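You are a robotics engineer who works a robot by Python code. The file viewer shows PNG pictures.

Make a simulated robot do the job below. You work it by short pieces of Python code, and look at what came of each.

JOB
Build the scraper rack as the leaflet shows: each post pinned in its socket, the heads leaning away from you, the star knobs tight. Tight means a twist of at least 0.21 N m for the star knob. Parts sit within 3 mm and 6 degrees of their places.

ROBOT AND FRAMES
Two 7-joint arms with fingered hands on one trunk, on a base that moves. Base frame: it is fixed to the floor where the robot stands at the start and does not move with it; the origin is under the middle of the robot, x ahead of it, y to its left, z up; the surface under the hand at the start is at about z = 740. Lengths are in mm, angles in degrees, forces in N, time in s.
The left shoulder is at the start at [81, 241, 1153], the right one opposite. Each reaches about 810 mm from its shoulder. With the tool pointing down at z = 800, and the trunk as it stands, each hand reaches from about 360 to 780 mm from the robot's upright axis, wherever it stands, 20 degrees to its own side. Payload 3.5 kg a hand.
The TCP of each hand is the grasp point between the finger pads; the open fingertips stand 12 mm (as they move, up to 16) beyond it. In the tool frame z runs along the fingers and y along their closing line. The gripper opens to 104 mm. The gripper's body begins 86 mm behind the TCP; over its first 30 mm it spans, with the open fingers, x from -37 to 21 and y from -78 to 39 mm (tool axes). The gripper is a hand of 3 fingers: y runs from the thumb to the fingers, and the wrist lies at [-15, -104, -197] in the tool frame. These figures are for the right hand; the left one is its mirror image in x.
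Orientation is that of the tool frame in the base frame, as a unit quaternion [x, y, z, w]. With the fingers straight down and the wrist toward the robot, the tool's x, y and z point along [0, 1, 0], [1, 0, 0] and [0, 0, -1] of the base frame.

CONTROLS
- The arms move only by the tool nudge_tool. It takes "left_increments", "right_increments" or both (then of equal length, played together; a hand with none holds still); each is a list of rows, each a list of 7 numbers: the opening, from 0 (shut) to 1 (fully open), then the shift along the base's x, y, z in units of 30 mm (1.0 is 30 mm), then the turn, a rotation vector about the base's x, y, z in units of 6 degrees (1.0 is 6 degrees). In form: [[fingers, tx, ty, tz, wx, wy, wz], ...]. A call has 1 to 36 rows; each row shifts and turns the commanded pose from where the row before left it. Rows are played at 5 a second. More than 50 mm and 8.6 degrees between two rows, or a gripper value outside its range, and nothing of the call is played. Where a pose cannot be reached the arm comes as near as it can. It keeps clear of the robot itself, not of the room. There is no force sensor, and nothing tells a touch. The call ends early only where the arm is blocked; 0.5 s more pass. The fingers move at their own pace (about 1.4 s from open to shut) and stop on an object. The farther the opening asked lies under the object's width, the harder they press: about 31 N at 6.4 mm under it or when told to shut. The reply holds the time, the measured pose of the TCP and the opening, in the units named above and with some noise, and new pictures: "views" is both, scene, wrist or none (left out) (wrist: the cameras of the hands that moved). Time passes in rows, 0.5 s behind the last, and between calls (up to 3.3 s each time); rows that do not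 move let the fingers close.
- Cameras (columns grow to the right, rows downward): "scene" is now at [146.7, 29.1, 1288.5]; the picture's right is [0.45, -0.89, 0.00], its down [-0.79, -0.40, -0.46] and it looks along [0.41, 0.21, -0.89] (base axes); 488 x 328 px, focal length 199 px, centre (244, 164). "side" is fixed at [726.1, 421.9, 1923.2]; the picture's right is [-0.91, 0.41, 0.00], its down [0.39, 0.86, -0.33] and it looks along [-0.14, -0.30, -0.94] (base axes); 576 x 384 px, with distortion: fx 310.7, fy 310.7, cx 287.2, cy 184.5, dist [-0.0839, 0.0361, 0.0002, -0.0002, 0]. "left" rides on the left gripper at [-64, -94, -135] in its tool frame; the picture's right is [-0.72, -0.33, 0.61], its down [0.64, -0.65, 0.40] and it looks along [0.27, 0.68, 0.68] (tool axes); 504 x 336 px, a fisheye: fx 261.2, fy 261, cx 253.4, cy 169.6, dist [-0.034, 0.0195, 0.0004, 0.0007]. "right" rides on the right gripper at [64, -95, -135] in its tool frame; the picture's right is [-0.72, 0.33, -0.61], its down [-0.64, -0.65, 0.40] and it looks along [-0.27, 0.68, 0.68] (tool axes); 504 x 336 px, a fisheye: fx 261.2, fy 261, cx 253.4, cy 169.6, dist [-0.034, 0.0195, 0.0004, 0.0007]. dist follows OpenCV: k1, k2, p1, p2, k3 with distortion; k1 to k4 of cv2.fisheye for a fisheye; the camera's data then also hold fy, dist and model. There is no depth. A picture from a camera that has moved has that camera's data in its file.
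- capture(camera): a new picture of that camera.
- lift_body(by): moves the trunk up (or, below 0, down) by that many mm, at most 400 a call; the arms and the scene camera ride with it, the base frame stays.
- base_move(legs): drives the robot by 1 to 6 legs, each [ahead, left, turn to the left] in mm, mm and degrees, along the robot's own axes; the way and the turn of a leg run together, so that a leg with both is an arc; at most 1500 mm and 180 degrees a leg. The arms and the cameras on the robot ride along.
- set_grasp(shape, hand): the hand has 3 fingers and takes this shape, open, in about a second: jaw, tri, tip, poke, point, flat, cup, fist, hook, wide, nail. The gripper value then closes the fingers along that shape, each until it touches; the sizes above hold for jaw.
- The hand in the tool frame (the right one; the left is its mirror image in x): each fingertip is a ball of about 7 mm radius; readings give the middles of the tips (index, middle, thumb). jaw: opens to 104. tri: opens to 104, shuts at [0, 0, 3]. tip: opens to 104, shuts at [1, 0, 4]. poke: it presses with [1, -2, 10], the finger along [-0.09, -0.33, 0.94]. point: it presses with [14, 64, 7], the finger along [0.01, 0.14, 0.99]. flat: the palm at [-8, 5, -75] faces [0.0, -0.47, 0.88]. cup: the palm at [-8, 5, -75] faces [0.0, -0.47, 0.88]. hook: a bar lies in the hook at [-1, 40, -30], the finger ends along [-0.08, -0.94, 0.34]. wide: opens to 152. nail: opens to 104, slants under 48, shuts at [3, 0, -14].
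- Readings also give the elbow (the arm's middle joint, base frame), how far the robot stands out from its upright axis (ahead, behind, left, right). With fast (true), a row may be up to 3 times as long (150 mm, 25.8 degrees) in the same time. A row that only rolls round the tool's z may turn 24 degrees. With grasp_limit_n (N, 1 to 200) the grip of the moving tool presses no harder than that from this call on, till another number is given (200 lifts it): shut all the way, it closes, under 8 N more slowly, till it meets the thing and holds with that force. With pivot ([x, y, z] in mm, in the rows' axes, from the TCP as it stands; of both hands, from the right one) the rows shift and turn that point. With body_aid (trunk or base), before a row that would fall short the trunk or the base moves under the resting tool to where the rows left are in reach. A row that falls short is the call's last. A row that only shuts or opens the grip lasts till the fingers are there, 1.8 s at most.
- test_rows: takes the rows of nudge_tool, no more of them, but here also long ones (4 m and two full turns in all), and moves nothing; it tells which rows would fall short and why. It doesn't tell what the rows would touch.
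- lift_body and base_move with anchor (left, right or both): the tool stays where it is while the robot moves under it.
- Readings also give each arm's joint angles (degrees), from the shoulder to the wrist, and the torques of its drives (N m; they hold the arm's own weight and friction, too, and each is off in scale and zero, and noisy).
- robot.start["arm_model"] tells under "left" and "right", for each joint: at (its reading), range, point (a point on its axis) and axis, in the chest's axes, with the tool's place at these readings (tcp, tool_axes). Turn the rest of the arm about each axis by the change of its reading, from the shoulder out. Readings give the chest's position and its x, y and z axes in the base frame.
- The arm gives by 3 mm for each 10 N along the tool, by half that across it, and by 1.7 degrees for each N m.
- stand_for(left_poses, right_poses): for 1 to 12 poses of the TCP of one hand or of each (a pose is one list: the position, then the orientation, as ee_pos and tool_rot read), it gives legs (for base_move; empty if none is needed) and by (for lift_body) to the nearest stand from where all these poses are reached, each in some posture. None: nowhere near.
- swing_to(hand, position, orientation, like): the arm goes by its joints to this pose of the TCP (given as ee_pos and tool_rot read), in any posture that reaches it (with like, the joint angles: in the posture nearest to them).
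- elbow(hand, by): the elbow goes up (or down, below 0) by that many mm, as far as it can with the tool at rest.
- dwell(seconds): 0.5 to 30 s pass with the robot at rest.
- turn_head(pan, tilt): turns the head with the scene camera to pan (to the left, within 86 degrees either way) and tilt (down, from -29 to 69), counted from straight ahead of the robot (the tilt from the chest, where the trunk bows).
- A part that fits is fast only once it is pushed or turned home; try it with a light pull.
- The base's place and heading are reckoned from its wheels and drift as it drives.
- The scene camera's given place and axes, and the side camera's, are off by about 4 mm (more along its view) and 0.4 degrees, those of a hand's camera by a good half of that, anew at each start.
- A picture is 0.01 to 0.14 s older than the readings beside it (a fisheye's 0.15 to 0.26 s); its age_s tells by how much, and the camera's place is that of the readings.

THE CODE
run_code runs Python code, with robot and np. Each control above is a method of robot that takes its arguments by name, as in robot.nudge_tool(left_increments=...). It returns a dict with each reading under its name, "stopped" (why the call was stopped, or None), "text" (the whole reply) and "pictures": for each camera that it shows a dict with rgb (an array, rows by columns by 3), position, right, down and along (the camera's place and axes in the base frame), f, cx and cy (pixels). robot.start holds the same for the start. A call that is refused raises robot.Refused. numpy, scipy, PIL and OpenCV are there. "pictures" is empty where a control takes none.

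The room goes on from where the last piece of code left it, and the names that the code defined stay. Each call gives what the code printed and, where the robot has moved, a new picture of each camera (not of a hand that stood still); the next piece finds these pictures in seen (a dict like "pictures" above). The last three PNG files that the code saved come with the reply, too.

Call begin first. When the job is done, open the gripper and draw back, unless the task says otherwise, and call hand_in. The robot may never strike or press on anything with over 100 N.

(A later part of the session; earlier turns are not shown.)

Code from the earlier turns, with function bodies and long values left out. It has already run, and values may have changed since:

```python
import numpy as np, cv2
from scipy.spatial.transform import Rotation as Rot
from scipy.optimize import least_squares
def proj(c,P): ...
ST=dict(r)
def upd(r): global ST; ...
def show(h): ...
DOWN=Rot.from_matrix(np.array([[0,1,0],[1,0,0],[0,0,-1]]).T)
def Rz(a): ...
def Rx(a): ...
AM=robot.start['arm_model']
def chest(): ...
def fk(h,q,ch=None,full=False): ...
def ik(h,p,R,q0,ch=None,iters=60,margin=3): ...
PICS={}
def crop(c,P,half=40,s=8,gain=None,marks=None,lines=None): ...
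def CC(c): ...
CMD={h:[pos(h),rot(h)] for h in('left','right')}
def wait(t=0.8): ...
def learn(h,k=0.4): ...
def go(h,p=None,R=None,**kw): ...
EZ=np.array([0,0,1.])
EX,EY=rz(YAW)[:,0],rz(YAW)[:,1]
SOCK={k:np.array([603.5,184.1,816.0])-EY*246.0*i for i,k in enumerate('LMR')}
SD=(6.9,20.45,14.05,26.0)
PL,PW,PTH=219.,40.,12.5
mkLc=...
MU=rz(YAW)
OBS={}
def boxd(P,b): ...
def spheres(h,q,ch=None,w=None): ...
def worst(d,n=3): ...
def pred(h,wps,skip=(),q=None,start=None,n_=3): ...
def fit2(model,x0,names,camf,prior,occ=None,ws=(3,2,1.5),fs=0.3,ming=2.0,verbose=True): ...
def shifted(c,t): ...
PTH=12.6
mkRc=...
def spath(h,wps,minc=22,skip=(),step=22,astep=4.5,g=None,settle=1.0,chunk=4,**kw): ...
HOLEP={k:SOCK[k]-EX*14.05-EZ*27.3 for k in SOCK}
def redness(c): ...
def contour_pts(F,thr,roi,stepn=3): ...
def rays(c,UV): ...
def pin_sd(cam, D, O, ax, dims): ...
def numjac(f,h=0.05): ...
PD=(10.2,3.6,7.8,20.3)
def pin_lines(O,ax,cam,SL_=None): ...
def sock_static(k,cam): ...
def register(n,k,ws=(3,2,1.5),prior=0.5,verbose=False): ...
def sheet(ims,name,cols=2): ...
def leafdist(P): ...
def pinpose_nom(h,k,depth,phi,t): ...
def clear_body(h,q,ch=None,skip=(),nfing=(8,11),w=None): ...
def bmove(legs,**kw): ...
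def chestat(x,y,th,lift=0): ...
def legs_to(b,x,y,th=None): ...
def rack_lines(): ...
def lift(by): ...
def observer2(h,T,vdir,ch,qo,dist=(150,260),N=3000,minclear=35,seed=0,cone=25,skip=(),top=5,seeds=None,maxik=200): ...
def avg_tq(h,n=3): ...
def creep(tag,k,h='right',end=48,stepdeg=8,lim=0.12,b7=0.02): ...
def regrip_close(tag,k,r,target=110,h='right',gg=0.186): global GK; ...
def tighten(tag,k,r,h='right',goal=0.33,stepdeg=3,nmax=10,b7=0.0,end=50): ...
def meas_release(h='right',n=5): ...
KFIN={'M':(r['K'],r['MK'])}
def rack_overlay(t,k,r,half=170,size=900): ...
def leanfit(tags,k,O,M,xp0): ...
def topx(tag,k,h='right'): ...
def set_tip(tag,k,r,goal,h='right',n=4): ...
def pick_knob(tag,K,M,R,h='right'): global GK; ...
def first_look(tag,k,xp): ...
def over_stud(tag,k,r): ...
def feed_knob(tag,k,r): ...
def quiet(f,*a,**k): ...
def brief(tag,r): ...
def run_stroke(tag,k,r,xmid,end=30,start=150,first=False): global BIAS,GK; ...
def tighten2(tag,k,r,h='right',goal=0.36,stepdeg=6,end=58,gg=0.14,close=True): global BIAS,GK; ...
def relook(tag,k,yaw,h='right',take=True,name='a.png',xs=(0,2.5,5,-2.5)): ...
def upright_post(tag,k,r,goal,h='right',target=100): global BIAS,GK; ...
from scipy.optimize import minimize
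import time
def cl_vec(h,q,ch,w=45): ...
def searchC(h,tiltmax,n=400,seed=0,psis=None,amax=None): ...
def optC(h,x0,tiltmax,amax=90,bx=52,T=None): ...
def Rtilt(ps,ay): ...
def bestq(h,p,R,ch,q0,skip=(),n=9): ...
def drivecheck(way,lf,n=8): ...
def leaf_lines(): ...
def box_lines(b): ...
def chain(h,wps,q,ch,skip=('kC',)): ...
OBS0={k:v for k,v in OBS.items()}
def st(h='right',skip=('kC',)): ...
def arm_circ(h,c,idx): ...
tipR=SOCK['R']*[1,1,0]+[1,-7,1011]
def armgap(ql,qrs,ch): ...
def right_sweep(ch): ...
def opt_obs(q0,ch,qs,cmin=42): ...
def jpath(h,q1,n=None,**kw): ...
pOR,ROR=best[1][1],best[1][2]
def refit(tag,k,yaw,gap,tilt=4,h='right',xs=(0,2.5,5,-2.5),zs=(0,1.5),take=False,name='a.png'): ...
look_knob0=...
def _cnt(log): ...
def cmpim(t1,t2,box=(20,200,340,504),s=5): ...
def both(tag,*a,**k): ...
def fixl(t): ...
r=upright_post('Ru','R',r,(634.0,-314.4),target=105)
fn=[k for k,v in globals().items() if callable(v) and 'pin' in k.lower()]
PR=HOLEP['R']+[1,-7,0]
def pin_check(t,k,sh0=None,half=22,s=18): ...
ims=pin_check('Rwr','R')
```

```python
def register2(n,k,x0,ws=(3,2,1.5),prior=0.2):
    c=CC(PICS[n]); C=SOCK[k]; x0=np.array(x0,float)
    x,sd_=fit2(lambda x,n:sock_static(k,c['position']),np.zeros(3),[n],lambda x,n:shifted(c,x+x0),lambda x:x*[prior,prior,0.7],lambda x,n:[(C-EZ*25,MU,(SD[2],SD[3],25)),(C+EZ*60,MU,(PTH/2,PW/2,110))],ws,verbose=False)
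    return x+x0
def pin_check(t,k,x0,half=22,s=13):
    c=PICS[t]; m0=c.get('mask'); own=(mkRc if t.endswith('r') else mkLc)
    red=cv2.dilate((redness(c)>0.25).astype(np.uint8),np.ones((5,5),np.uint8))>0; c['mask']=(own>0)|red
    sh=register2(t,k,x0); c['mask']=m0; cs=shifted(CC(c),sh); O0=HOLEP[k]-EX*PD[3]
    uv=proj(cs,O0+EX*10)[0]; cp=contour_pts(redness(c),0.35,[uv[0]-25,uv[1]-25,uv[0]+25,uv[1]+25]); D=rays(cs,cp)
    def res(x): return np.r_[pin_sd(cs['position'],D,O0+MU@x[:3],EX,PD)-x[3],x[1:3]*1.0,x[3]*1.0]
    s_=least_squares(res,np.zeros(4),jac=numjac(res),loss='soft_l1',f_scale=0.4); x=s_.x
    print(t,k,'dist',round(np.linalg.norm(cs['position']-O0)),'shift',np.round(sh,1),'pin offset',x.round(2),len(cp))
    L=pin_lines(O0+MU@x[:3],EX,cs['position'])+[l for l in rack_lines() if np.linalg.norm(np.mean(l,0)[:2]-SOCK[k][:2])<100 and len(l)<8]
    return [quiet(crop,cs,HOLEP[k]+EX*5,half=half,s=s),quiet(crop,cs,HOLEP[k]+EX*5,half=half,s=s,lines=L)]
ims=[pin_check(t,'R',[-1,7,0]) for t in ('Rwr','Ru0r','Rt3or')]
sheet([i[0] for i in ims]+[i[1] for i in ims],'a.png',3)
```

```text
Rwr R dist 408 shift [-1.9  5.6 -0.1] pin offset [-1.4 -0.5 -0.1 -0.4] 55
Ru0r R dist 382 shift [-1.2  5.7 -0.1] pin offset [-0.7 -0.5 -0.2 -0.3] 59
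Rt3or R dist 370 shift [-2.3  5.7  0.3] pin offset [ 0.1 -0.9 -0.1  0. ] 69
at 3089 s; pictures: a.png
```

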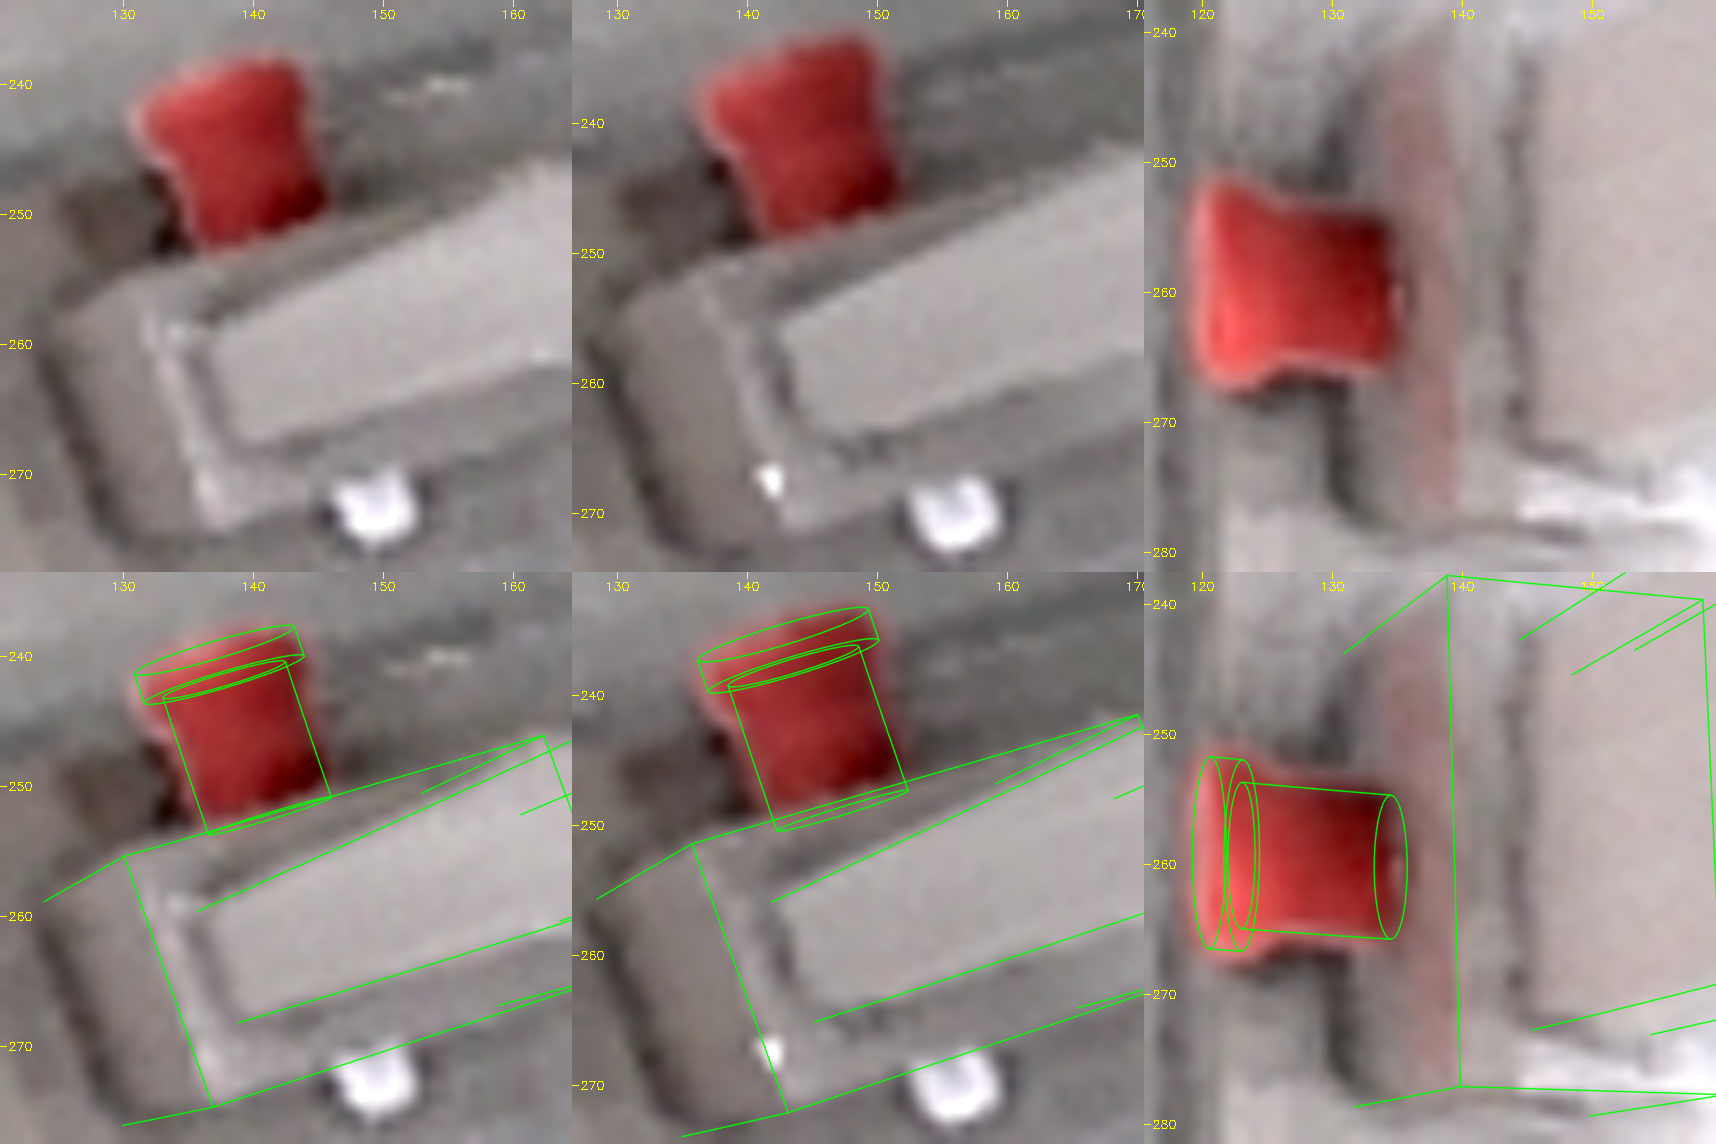

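```python
print([k for k in PICS.keys()][-260:])
ims=[pin_check('R0r','R',[-1,7,0]),pin_check('dr3','R',[-1,7,0]),pin_check('R51r','R',[-1,7,0])]
sheet([i[0] for i in ims]+[i[1] for i in ims],'a.png',3)
```

```text
['l15c0l', 'l15c0r', 'l15sl', 'l15sr', 'l150l', 'l150r', 'l151l', 'l151r', 'l152l', 'l152r', 'l15fl', 'l15fr', 'l16l', 'l16r', 'l17al', 'l17ar', 'l17sl', 'l17sr', 'l170l', 'l170r', 'l171l', 'l171r', 'l172l', 'l172r', 'l173l', 'l173r', 'l174l', 'l174r', 'l17ol', 'l17or', 'l17fl', 'l17fr', 's_pre', 'dr1', 'dl1', 'dr2', 'kc1', 'dl2', 'kc2', 'kc3', 'kc4', 'kc5', 'kc6', 'kc7', 'kc8', 'kcpa', 'kcpb', 'kcpc', 'kcpd', 'kc9', 'dl3', 'dr3', 'R0l', 'R0r', 'R1al', 'R1ar', 'R1bl', 'R1br', 'R1l', 'R1r', 'R20l', 'R20r', 'R21l', 'R21r', 'R22l', 'R22r', 'R2l', 'R2r', 'R3l', 'R3r', 'R30l', 'R30r', 'R31l', 'R31r', 'R32l', 'R32r', 'R33l', 'R33r', 'R40l', 'R40r', 'R41l', 'R41r', 'R42l', 'R42r', 'R43l', 'R43r', 'R44l', 'R44r', 'R4l', 'R4r', 'R5l', 'R5r', 'R50l', 'R50r', 'R51l', 'R51r', 'R52l', 'R52r', 'R53l', 'R53r', 'R6bl', 'R6br', 'Rs2c0l', 'Rs2c0r', 'Rs2el', 'Rs2er', 'Rs2bl', 'Rs2br', 'Rs3el', 'Rs3er', 'Rs3bl', 'Rs3br', 'Rs4c0l', 'Rs4c0r', 'Rs4el', 'Rs4er', 'Rs4bl', 'Rs4br', 'Rs5el', 'Rs5er', 'Rs5bl', 'Rs5br', 'Rs6el', 'Rs6er', 'Rs6bl', 'Rs6br', 'Rs7el', 'Rs7er', 'Rs7bl', 'Rs7br', 'Rs8el', 'Rs8er', 'Rs8bl', 'Rs8br', 'Rs9el', 'Rs9er', 'Rs9bl', 'Rs9br', 'Rs10c0l', 'Rs10c0r', 'Rs10el', 'Rs10er', 'Rs10bl', 'Rs10br', 'Rs11el', 'Rs11er', 'Rs11bl', 'Rs11br', 'Rs12el', 'Rs12er', 'Rs12bl', 'Rs12br', 'Rs13el', 'Rs13er', 'Rs13bl', 'Rs13br', 'Rs14el', 'Rs14er', 'Rs14bl', 'Rs14br', 'Rt1c0l', 'Rt1c0r', 'Rt10l', 'Rt10r', 'Rt11l', 'Rt11r', 'Rt12l', 'Rt12r', 'Rt13l', 'Rt13r', 'Rt14l', 'Rt14r', 'Rt15l', 'Rt15r', 'Rt16l', 'Rt16r', 'Rt17l', 'Rt17r', 'Rt18l', 'Rt18r', 'Rt19l', 'Rt19r', 'Rt110l', 'Rt110r',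 'Rt1ol', 'Rt1or', 'Rt2bl', 'Rt2br', 'Rt20l', 'Rt20r', 'Rt21l', 'Rt21r', 'Rt22l', 'Rt22r', 'Rt23l', 'Rt23r', 'Rt24l', 'Rt24r', 'Rt25l', 'Rt25r', 'Rt26l', 'Rt26r', 'Rt27l', 'Rt27r', 'Rt28l', 'Rt28r', 'Rt29l', 'Rt29r', 'Rt210l', 'Rt210r', 'Rt2ol', 'Rt2or', 'Rt3bl', 'Rt3br', 'Rt30l', 'Rt30r', 'Rt31l', 'Rt31r', 'Rt32l', 'Rt32r', 'Rt33l', 'Rt33r', 'Rt34l', 'Rt34r', 'Rt35l', 'Rt35r', 'Rt36l', 'Rt36r', 'Rt37l', 'Rt37r', 'Rt38l', 'Rt38r', 'Rt39l', 'Rt39r', 'Rt310l', 'Rt310r', 'Rt311l', 'Rt311r', 'Rt312l', 'Rt312r', 'Rt3ol', 'Rt3or', 'Ru0l', 'Ru0r', 'Rual', 'Ruar', 'Rusl', 'Rusr', 'Ru1l', 'Ru1r', 'Ru2l', 'Ru2r', 'Ru3l', 'Ru3r', 'Ruol', 'Ruor', 'Rufl', 'Rufr', 'Rwl', 'Rwr']
R0r R dist 466 shift [ 2.4  7.6 -0. ] pin offset [-1.6 -0.8 -0.1 -0.6] 41
dr3 R dist 570 shift [-1.  7.  0.] pin offset [2.  1.3 0.1 0.2] 43
R51r R dist 379 shift [-1.   6.9  0.1] pin offset [ 1.3 -0.9 -0.1  0.3] 62
at 3089 s; pictures: a.png
```

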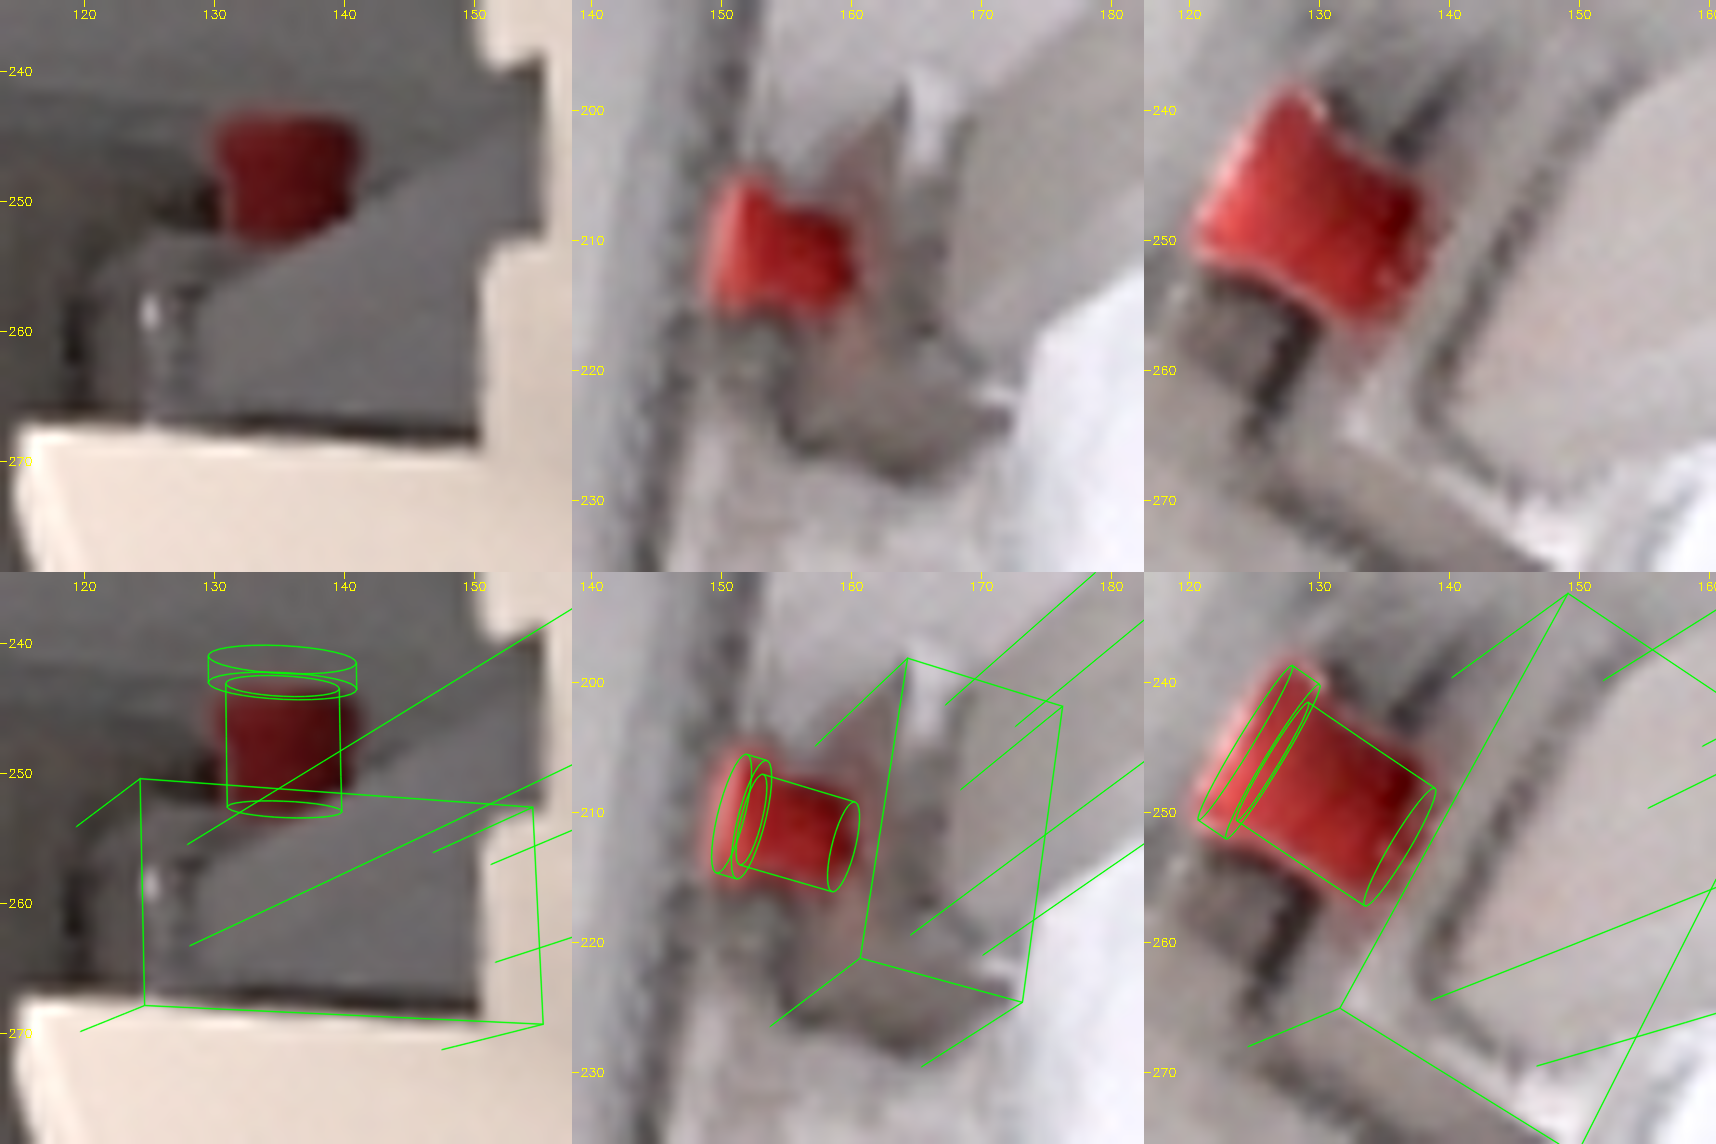

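```python
t0=time.time()
for b_,lf in ((ST['robot x, y, heading'],130),((40,-100,0),40),((40,-100,-20),0)):
    print(b_,lf)
    res=observer2('left',PR,[0.22,-0.7,-0.68],chestat(*b_,lf),np.array(ST['right_joint angles']),dist=(150,270),cone=22,N=5000,maxik=40,minclear=40,seeds=[[70,0,-80,70,30,10,0],[60,10,-60,70,-70,30,0]],top=3)
print(time.time()-t0)
```

```text
[49.0, -280.1, 26.2] 130
0 0
(40, -100, 0) 40
0 0
(40, -100, -20) 0
0 0
32.9534649848938
at 3089 s; pictures: none, as the robot has not moved
```

```python
def psi_of(t):
    M=PICS[t]['T']['right'][1].as_matrix(); return np.degrees(np.arctan2(M[1,1],M[0,1]))
def tags_at(k):
    out=[]
    for t,c in PICS.items():
        if c.get('hand')=='right' and 'T' in c:
            p=c['T']['right'][0]
            if np.linalg.norm(p[:2]-SOCK[k][:2])<16 and 1010<p[2]<1032 and c['T']['right'][1].as_matrix()[2,2]<-0.99: out.append((t,round(psi_of(t))))
    return out
for k in 'LMR': print(k,[a for a in tags_at(k) if 55<=a[1]<=135])
```

```text
L [('l60er', 65), ('l60br', 126), ('l61er', 65), ('l61br', 124), ('l62er', 65), ('l62br', 124), ('l63c0r', 124), ('l63er', 66), ('l63br', 127), ('l64er', 65), ('l64br', 125), ('l6r', 125), ('l70r', 119), ('l71r', 114), ('l72r', 108), ('l73r', 102), ('l74r', 96), ('l75r', 90), ('l76r', 84), ('l77r', 78), ('l78r', 72), ('l79r', 66), ('l710r', 60), ('l8r', 59), ('l8br', 124), ('l9c0r', 124), ('l90r', 119), ('l91r', 114), ('l92r', 110), ('l93r', 104), ('l94r', 99), ('l95r', 94), ('l96r', 90), ('l97r', 84), ('l98r', 80), ('l99r', 75), ('l910r', 69), ('l911r', 64), ('l912r', 60), ('l10r', 60), ('l11r', 59), ('l12r', 110), ('l130r', 107), ('l131r', 104), ('l132r', 102), ('l133r', 99), ('l134r', 96), ('l135r', 93), ('l136r', 90), ('l137r', 87), ('l138r', 84), ('l14r', 83), ('l15br', 72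), ('l15c0r', 72), ('l15sr', 72), ('l150r', 72), ('l151r', 72), ('l152r', 72), ('l17ar', 73), ('l17sr', 73), ('l170r', 73), ('l171r', 73), ('l172r', 73), ('l173r', 73), ('l174r', 73), ('l17or', 73)]
M [('t10r', 130), ('t11r', 110), ('t12r', 90), ('t13r', 70), ('t7br', 97), ('t70r', 95), ('t71r', 92), ('t72r', 90), ('t73r', 87), ('t74r', 85), ('t9br', 105), ('u1br', 109), ('u1r', 89), ('u20r', 86), ('u21r', 83), ('u22r', 80), ('u23r', 77), ('u24r', 74), ('u25r', 71), ('u26r', 68), ('u27r', 65), ('u28r', 62), ('u29r', 59), ('u3br', 125), ('u3r', 125), ('u40r', 120), ('u41r', 115), ('u42r', 111), ('u43r', 106), ('u44r', 101), ('u45r', 96), ('u46r', 91), ('u47r', 86), ('u48r', 81), ('u5r', 81), ('u6r', 80), ('v1r', 105), ('v1c0r', 105), ('v20r', 105), ('v21r', 105), ('v22r', 105), ('v23r', 105), ('v24r', 105), ('v25r', 105), ('v26r', 105), ('v30r', 105), ('v31r', 105), ('v4r', 105)]
R [('R50r', 120), ('R51r', 90), ('R52r', 60), ('Rs9br', 100), ('Rs10c0r', 98), ('Rs10br', 112), ('Rs11br', 114), ('Rs12er', 56), ('Rs12br', 115), ('Rs13er', 60), ('Rs13br', 120), ('Rs14er', 63), ('Rs14br', 123), ('Rt1c0r', 126), ('Rt10r', 120), ('Rt11r', 114), ('Rt12r', 108), ('Rt13r', 102), ('Rt14r', 96), ('Rt15r', 90), ('Rt16r', 84), ('Rt17r', 78), ('Rt18r', 72), ('Rt19r', 66), ('Rt110r', 60), ('Rt1or', 60), ('Rt2br', 118), ('Rt20r', 113), ('Rt21r', 108), ('Rt22r', 103), ('Rt23r', 98), ('Rt24r', 93), ('Rt25r', 88), ('Rt26r', 83), ('Rt27r', 78), ('Rt28r', 73), ('Rt29r', 68), ('Rt210r', 63), ('Rt2or', 63), ('Rt3br', 126), ('Rt30r', 121), ('Rt31r', 116), ('Rt32r', 111), ('Rt33r', 106), ('Rt34r', 101), ('Rt35r', 96), ('Rt36r', 91), ('Rt37r', 86), ('Rt38r', 81), ('Rt39r', 76), ('Rt310r', 71), ('Rt311r', 66), ('Rt312r', 61), ('Rt3or', 60), ('Ru0r', 131), ('Ruar', 131), ('Rusr', 131), ('Ru1r', 131), ('Ru2r',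 131), ('Ru3r', 131), ('Ruor', 131)]
at 3089 s; pictures: none, as the robot has not moved
```

```python
def ortho(t,k,hw=36,res=0.2,off=(0,-6)):
    c=CC(PICS[t]); g=np.arange(-hw,hw,res); X,Y=np.meshgrid(g,g)
    P=HOLEP[k]+np.r_[off,0]+EX*(8+X.ravel()[:,None])-EY*Y.ravel()[:,None]
    uv=proj(c,P).astype(np.float32); im=cv2.remap(c['rgb'],uv[:,0].reshape(X.shape),uv[:,1].reshape(X.shape),cv2.INTER_CUBIC)
    return im
def pair(t1,t2,k):
    a,b=ortho(t1,k),ortho(t2,k); f=lambda im:im.astype(np.float32)
    red=lambda im:np.clip((f(im)[...,0]-f(im)[...,1])/(f(im)[...,0]+f(im)[...,1]+20),0,1)
    ga,gb=[np.log(cv2.cvtColor(i,cv2.COLOR_RGB2GRAY).astype(np.float32)+10) for i in (a,b)]
    m=np.ones(ga.shape,np.uint8); m[cv2.dilate(((red(a)>0.1)|(red(b)>0.1)).astype(np.uint8),np.ones((25,25),np.uint8))>0]=0; m[:,215:]=0
    W=np.eye(2,3,dtype=np.float32)
    try: _,W=cv2.findTransformECC(ga,gb,W,cv2.MOTION_TRANSLATION,(3,200,1e-5),m,9)
    except Exception as e: print('ecc fail')
    b2=cv2.warpAffine(b,W,a.shape[:2][::-1],flags=cv2.INTER_LINEAR|cv2.WARP_INVERSE_MAP)
    cen=[]
    for i in (a,b2):
        r_=red(i); w=(r_>0.55*np.percentile(r_,99.5)); ys,xs=np.nonzero(w); cen.append([np.percentile(xs,3),xs.mean(),ys.mean()])
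    print(k,t1,t2,'align',(W[:,2]*0.2).round(1),'pin shift (cap edge, centroid x, y) mm',((np.array(cen[1])-cen[0])*0.2).round(2))
    return [(np.clip(i/np.percentile(i,99),0,1)**0.8*255).astype(np.uint8) for i in (a,b2)]
PP=[('R50r','Rt30r','R'),('R51r','Rt36r','R'),('R52r','Rt3or','R'),('t12r','u46r','M'),('l78r','l17or','L')]
ims=[pair(*p) for p in PP]
sheet([i[0] for i in ims]+[i[1] for i in ims],'a.png',5)
```

```text
R R50r Rt30r align [1.9 1.4] pin shift (cap edge, centroid x, y) mm [-0.4 -0.3 -0.2]
R R51r Rt36r align [ 0.2 -0.8] pin shift (cap edge, centroid x, y) mm [-1.  -1.7 -0.3]
R R52r Rt3or align [1.  0.9] pin shift (cap edge, centroid x, y) mm [-0.6 -0.9  0.2]
M t12r u46r align [0.5 0.7] pin shift (cap edge, centroid x, y) mm [-0.4 -0.8 -0.1]
L l78r l17or align [ 0.6 -1. ] pin shift (cap edge, centroid x, y) mm [-0.4 -0.  -0.1]
at 3089 s; pictures: a.png
```

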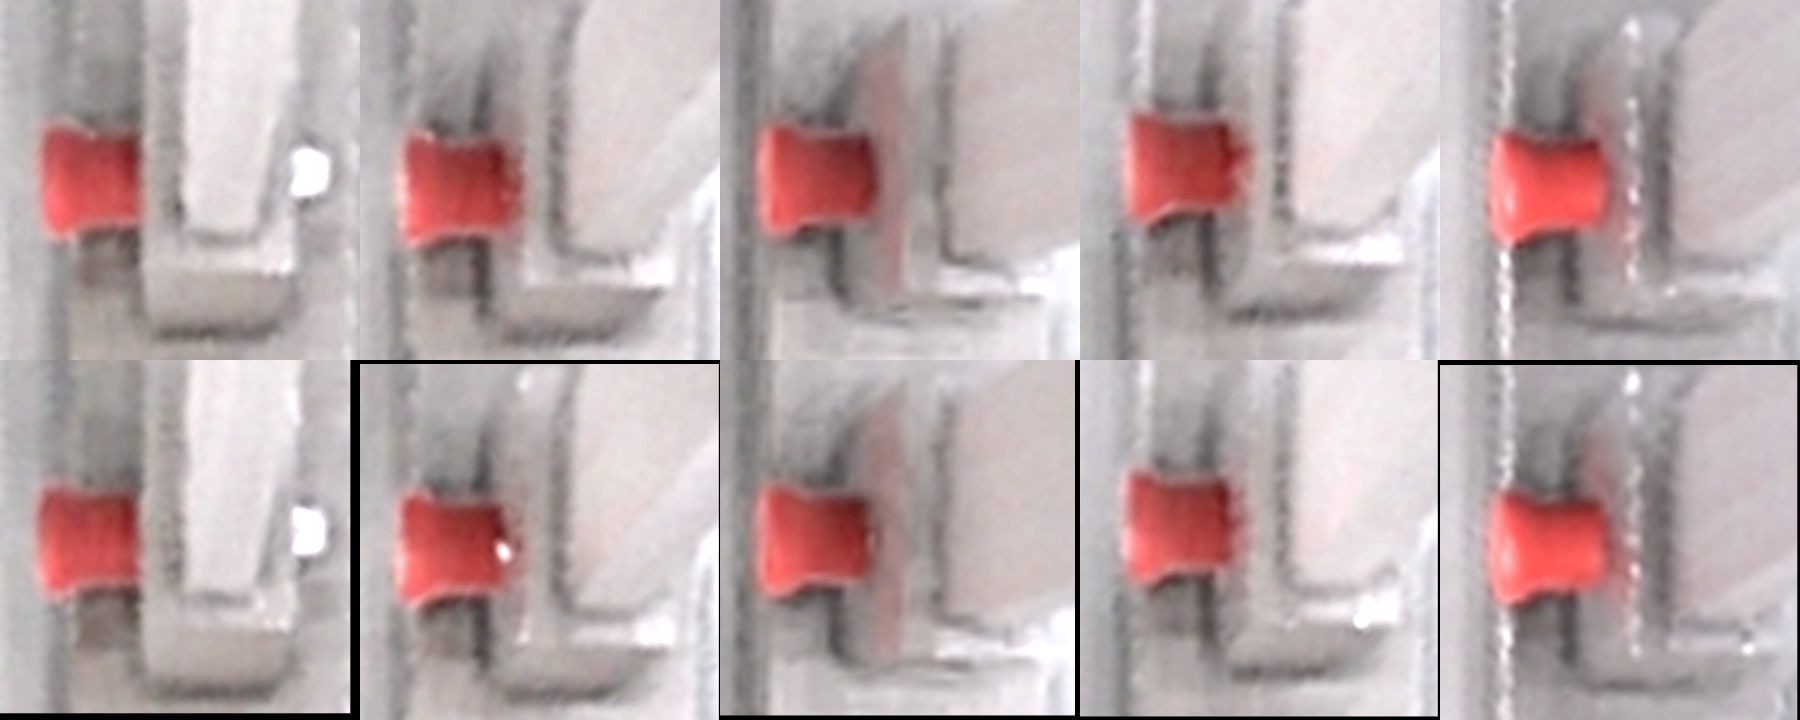

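```python
# finer head model: cap and plate as two boxes
DR=np.array([1,-7,0.])
for k in 'LMR':
    c0=SOCK[k]*[1,1,0]+DR
    OBS['head'+k]=(c0+EX*40+[0,0,1012],MU,(17,69,24)); OBS['cap'+k]=(c0+EX*5+[0,0,995],MU,(23,28,26))
c=CC(PICS['Rwl']); 
sheet([crop(c,tipR,half=110,s=4,lines=box_lines(OBS['headR'])+box_lines(OBS['capR'])),crop(CC(PICS['Rwr']),tipR,half=110,s=4,lines=box_lines(OBS['headR'])+box_lines(OBS['capR']))],'a.png',2)
def optP(h,k,x0,bx):
    lo,hi=np.array(AM[h]['range']).T; sg=1 if h=='left' else -1; tp=np.array([9.0*sg,10,4.0])
    Tp=HOLEP[k]+DR-EX*(PD[3]+7+4); cache={}
    def ev(x):
        kk=x.tobytes()
        if kk not in cache:
            q=x[:7]*50; ch=chestat(bx,x[7]*300,x[8]*50,x[9]*200)
            P,M,pts,axs=fk(h,q,ch,True); C,rr=spheres(h,q,ch,8)
            ds=np.array([leafdist(C)-rr]+[boxd(C,OBS[n])-rr for n in OBS if n[:3] in('hea','cap') or n in('wall','pins','cradle')]).min(0)
            d2=np.array([boxd(C,OBS[n])-rr for n in OBS if n[:4] in('post','sock')]).min(0); d2[[9+8,9+11]]+=60; d2[[9+7,9+10]]+=25; d2[[9+6,9+9]]+=12
            tb=(C[:,2]-750-rr)[[9,10,11,12,13,14]]
            cache[kk]=(P+M@tp-Tp,np.r_[np.minimum(ds,d2),tb]-x[10]*50,M)
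        return cache[kk]
    cons=[dict(type='eq',fun=lambda x:ev(x)[0]/50),dict(type='ineq',fun=lambda x:ev(x)[1]/50),
          dict(type='ineq',fun=lambda x:np.r_[(ev(x)[2][:,0]*sg@EX-0.8)*3,-ev(x)[2][2,2]-0.55,0.25-np.abs(ev(x)[2][:,1]@EX)])]
    b=[((l+10)/50,(u-10)/50) for l,u in zip(lo,hi)]+[(-700/300,500/300),(-85/50,85/50),(-80/200,200/200),(-2,3)]
    r=minimize(lambda x:-x[10],x0,constraints=cons,bounds=b,method='SLSQP',options=dict(maxiter=60,ftol=1e-3,eps=1e-4))
    x=r.x; e,d,M=ev(x)
    if np.linalg.norm(e)>1.5: return None
    q=x[:7]*50; ch=chestat(bx,x[7]*300,x[8]*50,x[9]*200); P=fk(h,q,ch,True)[0]
    return dict(c=round((d+x[10]*50).min()),z=M[:,2].round(2).tolist(),y=M[:,1].round(2).tolist(),stand=[round(x[7]*300),round(x[8]*50),round(x[9]*200)],q=q.round().astype(int).tolist(),w=worst(clear_body(h,q,ch,skip=('rail','pin'+k),w=8),4)),x,P,Rot.from_matrix(M)
t0=time.time(); rs=np.random.RandomState(2); PRS_=[]
while time.time()-t0<120:
    h=rs.choice(['right','left']); lo,hi=np.array(AM[h]['range']).T
    p,R=pinpose_nom(h,'R',36,rs.uniform(0,35),15)
    th=rs.uniform(-60,20)*(1 if h=='left' else -1); y=-310+rs.uniform(-150,250)*(1 if h=='left' else -1); lf=rs.uniform(0,170)
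    ch=chestat(45,y,th,lf); q,e=ik(h,p,R,lo+(hi-lo)*rs.rand(7),ch,margin=10,iters=30)
    if e>30: continue
    r_=optP(h,'R',np.r_[q/50,y/300,th/50,lf/200,0],45)
    if r_: PRS_.append((h,)+r_)
for h in('left','right'):
    for a in sorted([a for a in PRS_ if a[0]==h],key=lambda a:-a[1]['c'])[:5]: print(h,a[1])
```

```text
crop origin 290 -29 s 4
crop origin 108 122 s 4
left {'c': 41, 'z': [0.41, -0.38, -0.83], 'y': [-0.18, -0.93, 0.34], 'stand': [-77, -8, -31], 'q': [79, 6, -98, 71, -112, 11, 153], 'w': {'sockR7': 31, 'postR7': 38, 'leaf2': 40, 'postM0': 40}}
left {'c': 41, 'z': [0.41, -0.37, -0.83], 'y': [-0.19, -0.93, 0.32], 'stand': [28, -46, 78], 'q': [30, 19, -33, 69, 48, -22, -53], 'w': {'sockR7': 32, 'postR7': 39, 'leaf4': 41, 'postM0': 41}}
left {'c': 41, 'z': [0.41, -0.37, -0.83], 'y': [-0.19, -0.93, 0.32], 'stand': [19, -17, -2], 'q': [67, -2, -81, 51, 72, -16, -46], 'w': {'sockR7': 32, 'postR7': 39, 'leaf4': 41, 'postM0': 41}}
left {'c': 41, 'z': [0.4, -0.39, -0.83], 'y': [-0.16, -0.92, 0.35], 'stand': [-158, -26, 72], 'q': [51, 37, -82, 79, -64, 2, 91], 'w': {'sockR7': 31, 'postR7': 38, 'leaf-1': 40, 'postM0': 40}}
left {'c': 41, 'z': [0.4, -0.39, -0.83], 'y': [-0.16, -0.92, 0.35], 'stand': [-201, -5, -23], 'q': [86, 22, -112, 85, -153, -2, -160], 'w': {'sockR7': 31, 'postR7': 38, 'leaf2': 40, 'postM0': 40}}
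right {'c': 32, 'z': [0.29, 0.06, -0.95], 'y': [-0.31, 0.95, -0.03], 'stand': [-614, 68, 74], 'q': [75, 69, -113, 96, -148, 15, -154], 'w': {'sockR10': 29, 'leaf0': 32, 'postR2': 32, 'capR1': 35}}
right {'c': 32, 'z': [0.29, 0.06, -0.95], 'y': [-0.31, 0.95, -0.03], 'stand': [-484, 64, 122], 'q': [62, 75, -115, 97, 150, 9, -101], 'w': {'sockR10': 29, 'leaf4': 32, 'postR2': 32, 'capR1': 35}}
right {'c': 32, 'z': [0.29, 0.06, -0.95], 'y': [-0.31, 0.95, -0.03], 'stand': [-610, 82, 176], 'q': [38, 70, -96, 79, -49, -11, 109], 'w': {'sockR10': 29, 'leaf4': 32, 'postR2': 32, 'capR1': 35}}
right {'c': 32, 'z': [0.29, 0.06, -0.95], 'y': [-0.31, 0.95, -0.03], 'stand': [-504, 63, 70], 'q': [82, 78, -125, 106, 14, -12, 37], 'w': {'sockR10': 29, 'leaf0': 32, 'postR2': 32, 'capR1': 34}}
right {'c': 32, 'z': [0.29, 0.06, -0.95], 'y': [-0.31, 0.95, -0.03], 'stand': [-255, 59, 106], 'q': [153, 85, 131, 100, -111, -28, 149], 'w': {'sockR10': 29, 'leaf0': 32, 'postR2': 32, 'capR1': 35}}
at 3089 s; pictures: a.png
```

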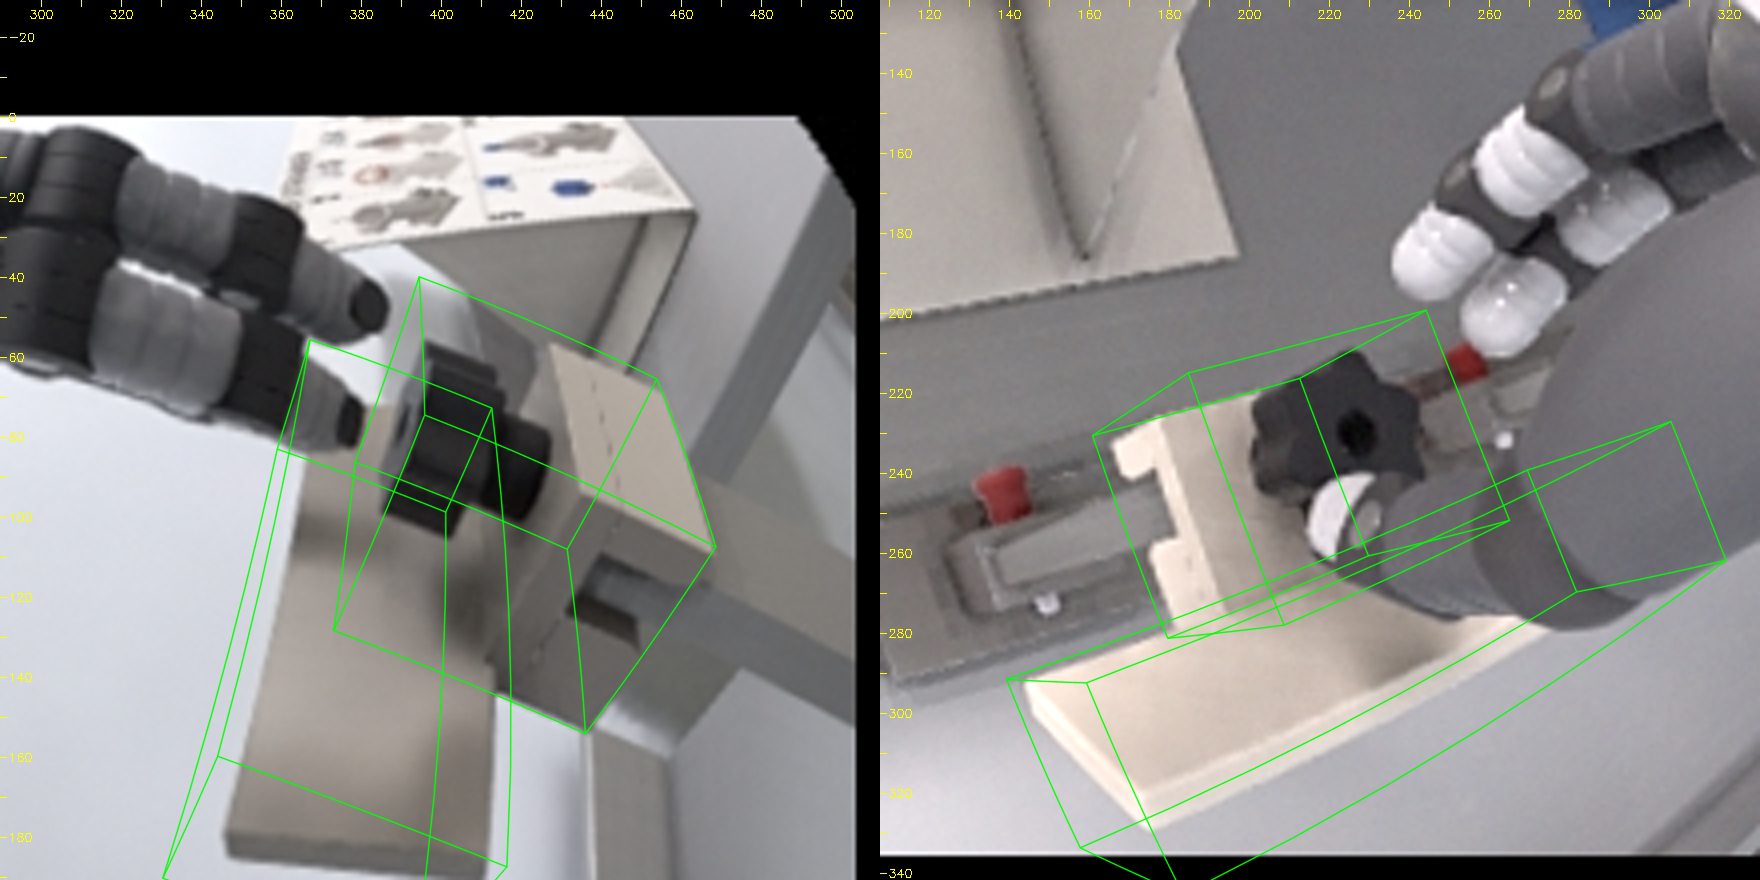

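```python
spath('right',[([540,-420,1190],Rz(70)*DOWN)],minc=40,step=20); st()
b=list(ST['robot x, y, heading'])
pl=np.r_[np.array(b[:2])+Rz(b[2]).apply([440,130,0])[:2],1230]
spath('left',[(pl,CMD['left'][1])],minc=40,step=20)
drivecheck([b,[30,10,b[2]],[30,10,-15]],128)
r_=bmove(legs_to(b,32,0,-15)); show('left'); show('right')
```

```text
path err [-3.7 -1.1  0.8] [-0.1  0.  -0. ]
right clear {'headR': 114, 'capR': 114, 'postR': 126} q [117.8, 89.5, -93.3, 120.2, 108.1, -71.3, -11.7]
[ 536. -421. 1191.] [118, 90, -93, 120, 108, -71, -12] elb [ 352. -737. 1298.] chest z 1289.0 {'capR7': 187, 'headR7': 188, 'leaf7': 197, 'postR7': 200}
left clear {'capM': 212, 'leaf': 215, 'postM': 225} q [111.6, 75.2, -113.7, 127.0, 26.6, 15.8, 31.2]
left {'capL': 217, 'headL': 225, 'headM': 225, 'capM': 226}
right {'leaf': 164, 'capM': 166, 'capR': 166, 'headR': 173}
base [38.1, -1.6, -14.4] []
left pos [ 495.8   20.4 1229.7] w 9.8 x [0.847, 0.154, 0.509] y [-0.287, -0.674, 0.681] z [0.448, -0.723, -0.527] 
   q [111.8, 75.2, -113.8, 126.9, 26.5, 15.8, 31.3] tq [7.78, -2.98, 5.72, -0.81, 0.3, 0.55, 0.0] elb [305.4, 471.4, 1307.5] t 3102.7
right pos [ 315.9 -424.6 1190.6] w 35.7 x [-0.492, 0.87, 0.002] y [0.87, 0.492, -0.001] z [-0.002, 0.001, -1.0] 
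   q [117.8, 89.5, -93.3, 120.2, 108.1, -71.3, -11.6] tq [7.09, -2.58, 7.59, -0.7, 0.15, 0.43, 0.0] elb [-23.3, -542.7, 1298.7] t 3102.7
at 3103 s; pictures: scene, right, left, side
```

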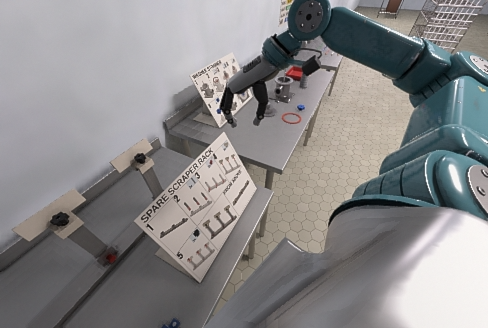

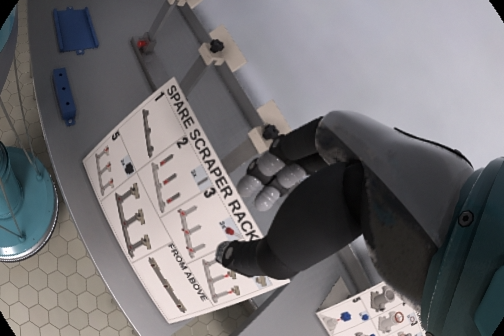

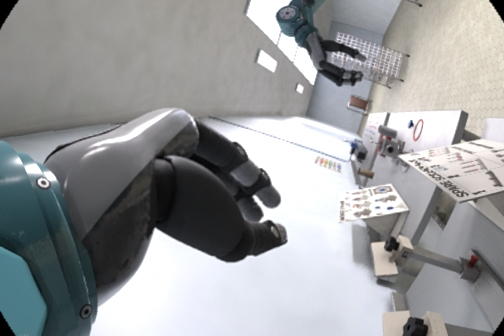

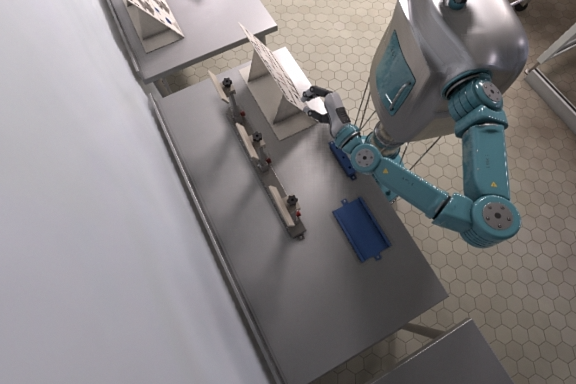

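```python
a_=[a for a in PRS_ if a[0]=='left' and a[1]['stand'][:2]==[19,-17]][0]; RP=a_[4]; pP=a_[3]; print(pP,RP.as_matrix().round(2))
b=list(ST['robot x, y, heading'])
def chain2(h,wps,q,ch,skip=('rail',),w=8):
    p0,R0=wps[0]
    for p,R in wps[1:]:
        p=np.array(p,float); W={}; wv=(R*R0.inv()).as_rotvec(); n=int(max(2,np.linalg.norm(p-p0)/15)); E=0
        for t in np.arange(1,n+1)/n:
            q,e=ik(h,p0+(p-p0)*t,Rot.from_rotvec(wv*t)*R0,q,ch); E=max(E,e)
            for k,v in clear_body(h,q,ch,skip=skip,nfing=(),w=w).items(): W[k]=min(W.get(k,1e9),v)
        print(p.round(),round(E),worst(W,4),q.round().astype(int).tolist()); p0=p;R0=R
    return q
for lf in (0,-40):
    ch=chestat(*b,lf); q,e=ik('left',pP,RP,a_[1]['q'],ch); print(lf,q.round(),e,worst(clear_body('left',q,ch,skip=('rail','pinR'),w=8),4))
    WP=[pP+MU@[-10,15,8],pP+MU@[-14,70,15],pP+MU@[-30,160,25],pP+MU@[-45,245,30],pP+MU@[-70,330,80],pP+MU@[-90,380,200]]
    qe=chain2('left',[(pP,RP)]+[(p,RP) for p in WP],q,ch,skip=('rail','pinR'))
```

```text
[ 581.  -305.8  784.8] [[ 0.9 -0.2  0.4]
 [-0.  -0.9 -0.4]
 [ 0.5  0.3 -0.8]]
0 [ 67.  -3. -81.  49.  83. -16. -58.] 0.06051576066796331 {'sockR7': 32, 'leaf-1': 39, 'postR7': 39, 'postM0': 41}
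[ 570. -291.  793.] 0 {'sockR8': 27, 'table11': 34, 'postR8': 34, 'leaf0': 34} [68, 2, -84, 59, 68, -16, -40]
[ 563. -237.  800.] 0 {'leaf3': 33, 'sockR8': 34, 'capM0': 39, 'table11': 40} [64, 14, -80, 76, 56, -21, -30]
[ 541. -148.  810.] 0 {'leaf6': 38, 'leaf3': 39, 'capM0': 42, 'table11': 47} [59, 31, -77, 97, 50, -24, -26]
[521. -64. 815.] 0 {'pinM11': 46, 'pinM8': 47, 'pinM10': 51, 'table11': 56} [56, 47, -77, 111, 53, -20, -27]
[491.  19. 865.] 0 {'pinM8': 56, 'table11': 68, 'capL0': 71, 'sockM8': 72} [60, 68, -80, 127, 63, -16, -32]
[468.  68. 985.] 0 {'capL1': 92, 'postL1': 103, 'capL2': 110, 'postM8': 120} [74, 86, -73, 141, 95, -25, -45]
-40 [ 71.   2. -80.  63.  60. -22. -32.] 0.02034025508629704 {'sockR7': 32, 'postR7': 39, 'leaf2': 41, 'postM0': 41}
[ 570. -291.  793.] 0 {'sockR8': 27, 'table11': 34, 'postR8': 34, 'leaf0': 34} [70, 5, -78, 71, 53, -25, -26]
[ 563. -237.  800.] 0 {'leaf3': 33, 'sockR8': 34, 'capM0': 39, 'table11': 40} [67, 16, -76, 86, 48, -29, -22]
[ 541. -148.  810.] 0 {'leaf6': 38, 'leaf3': 39, 'capM0': 42, 'table11': 47} [63, 34, -74, 106, 47, -30, -19]
[521. -64. 815.] 0 {'pinM11': 46, 'pinM8': 47, 'pinM10': 51, 'table11': 56} [60, 50, -74, 119, 50, -26, -21]
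[491.  19. 865.] 0 {'pinM8': 56, 'table11': 68, 'capL0': 71, 'sockM8': 72} [64, 71, -75, 134, 63, -21, -27]
[468.  68. 985.] 11 {'capL1': 92, 'postL1': 103, 'capL2': 103, 'postL2': 115} [81, 87, -67, 141, 108, -32, -49]
at 3103 s; pictures: none, as the robot has not moved
```

```python
upd(robot.turn_head(pan=5,tilt=45))
wps=[([520,50,1150],RP)]; print(pred('left',wps)); spath('left',wps,minc=40,step=18,astep=4)
wps=[([400,-380,1260],Rz(45)*DOWN*Rx(-15))]; print(pred('right',wps)); spath('right',wps,minc=40,step=18)
lift(-135); st('left',skip=()); st('right',skip=())
q=np.array(ST['left_joint angles'])
qe=chain2('left',[(CMD['left'][0],RP)]+[(p,RP) for p in [[510,30,900]]+WP[3::-1]+[pP]],q,chest(),skip=('rail','pinR'))
```

```text
({'headL': 151, 'headM': 153, 'capL': 155}, 0, [138, 62, -144, 122, -24, 14, 88])
left clear {'headL': 152, 'headM': 153, 'capL': 155} q [140.6, 60.2, -147.8, 122.5, -13.2, 11.8, 77.7]
({'leaf': 221, 'capR': 298, 'postR': 312}, 0, [117, 75, -91, 104, 126, -63, -31])
right clear {'leaf': 230, 'capR': 298, 'postR': 311} q [114.5, 75.2, -88.7, 103.9, 125.6, -63.1, -30.7]
trunk [-249.0, 505.0] [ 520.9   48.8 1015.3] [ 400.8 -380.4 1125.9] []
[ 521.   49. 1015.] [148, 68, -146, 130, -46, 13, 109] elb [ 340.  453. 1235.] chest z 1156.5 {'capL10': 88, 'postL10': 101, 'capM7': 101, 'headL10': 108}
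[ 401. -380. 1126.] [75, 75, -33, 112, 116, -74, -21] elb [  76. -551. 1138.] chest z 1156.5 {'leaf7': 141, 'capR7': 218, 'postR7': 232, 'headR7': 245}
[510.  30. 900.] 0 {'capL1': 69, 'capL2': 73, 'postL1': 81, 'postL2': 87} [120, 62, -140, 127, -58, -4, 106]
[521. -64. 815.] 0 {'pinM8': 50, 'table11': 60, 'capL-2': 65, 'capL-1': 66} [103, 36, -137, 111, -53, -21, 106]
[ 541. -148.  810.] 0 {'pinM11': 46, 'pinM8': 47, 'pinM10': 51, 'table11': 55} [101, 21, -133, 98, -45, -20, 108]
[ 563. -237.  800.] 0 {'leaf3': 35, 'leaf6': 38, 'capM0': 40, 'table11': 45} [94, 7, -127, 77, -44, -13, 112]
[ 570. -291.  793.] 0 {'sockR8': 32, 'leaf3': 33, 'leaf0': 34, 'table11': 38} [88, -2, -120, 60, -48, -5, 113]
[ 581. -306.  785.] 0 {'sockR8': 22, 'postR8': 29, 'table11': 30, 'leaf-1': 37} [80, -4, -109, 50, -55, 4, 108]
at 3115 s; pictures: scene, right, left, side
```

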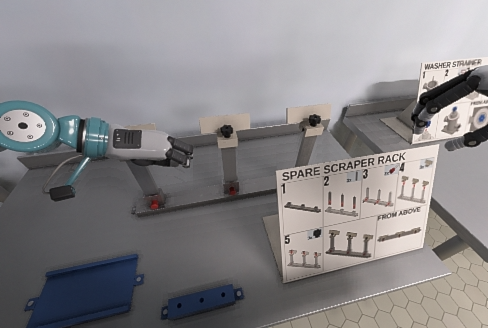

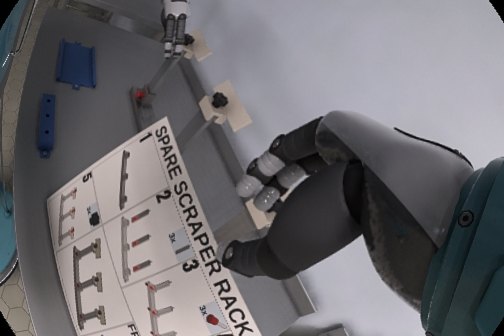

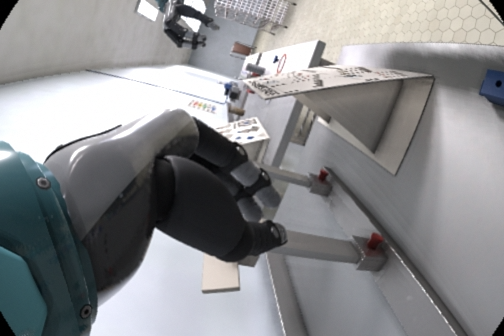

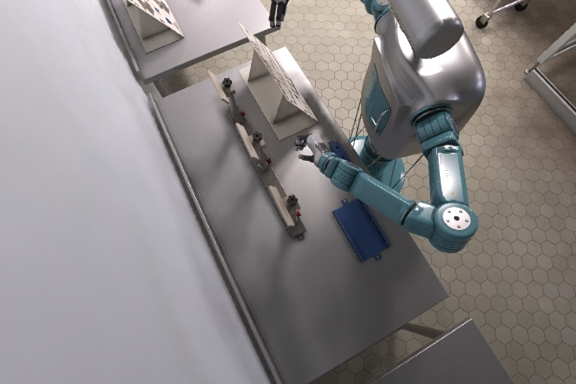

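```python
upd(robot.elbow(hand='left',by=-70)); wait(0.5); st('left',skip=())
upd(robot.elbow(hand='left',by=-50)); wait(0.5); st('left',skip=()); learn('left')
wps=[([500,-400,1130],Rz(48)*DOWN*Rx(-12))]; print(pred('right',wps)); spath('right',wps,minc=40,step=18)
both('P0')
LL=rack_lines()+leaf_lines()+box_lines(OBS['headR'])+box_lines(OBS['capR'])+box_lines(OBS['capM'])
sheet([crop(CC(PICS['P0l']),(340,170),half=110,s=4,lines=LL),crop(CC(PICS['P0r']),(170,170),half=110,s=4,lines=LL)],'a.png',2)
for k in 'MR': PICS['P0l']['mask']=mkLc; print(k,register2('P0l',k,[0,0,0],ws=(5,3,2,1.5)))
```

```text
[ 520.   48. 1016.] [116, 76, -107, 130, -72, 26, 131] elb [ 339.  466. 1168.] chest z 1150.8 {'capL10': 88, 'postL10': 102, 'capM7': 102, 'headL10': 108}
[ 520.   48. 1016.] [76, 75, -63, 130, -80, 35, 135] elb [ 341.  462. 1121.] chest z 1155.7 {'capL10': 91, 'capM7': 102, 'postL10': 104, 'headL10': 111}
({'leaf': 106, 'capR': 138, 'postR': 153}, 0, [88, 52, -41, 84, 104, -87, -30])
right clear {'leaf': 106, 'capR': 138, 'postR': 153} q [88.1, 52.9, -41.5, 84.5, 104.7, -86.2, -29.3]
crop origin 230 60 s 4
crop origin 60 60 s 4
M [-6.7  0.3  0. ]
R [-4.9  0.1  0.3]
at 3122 s; pictures: scene, right, side, a.png
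```

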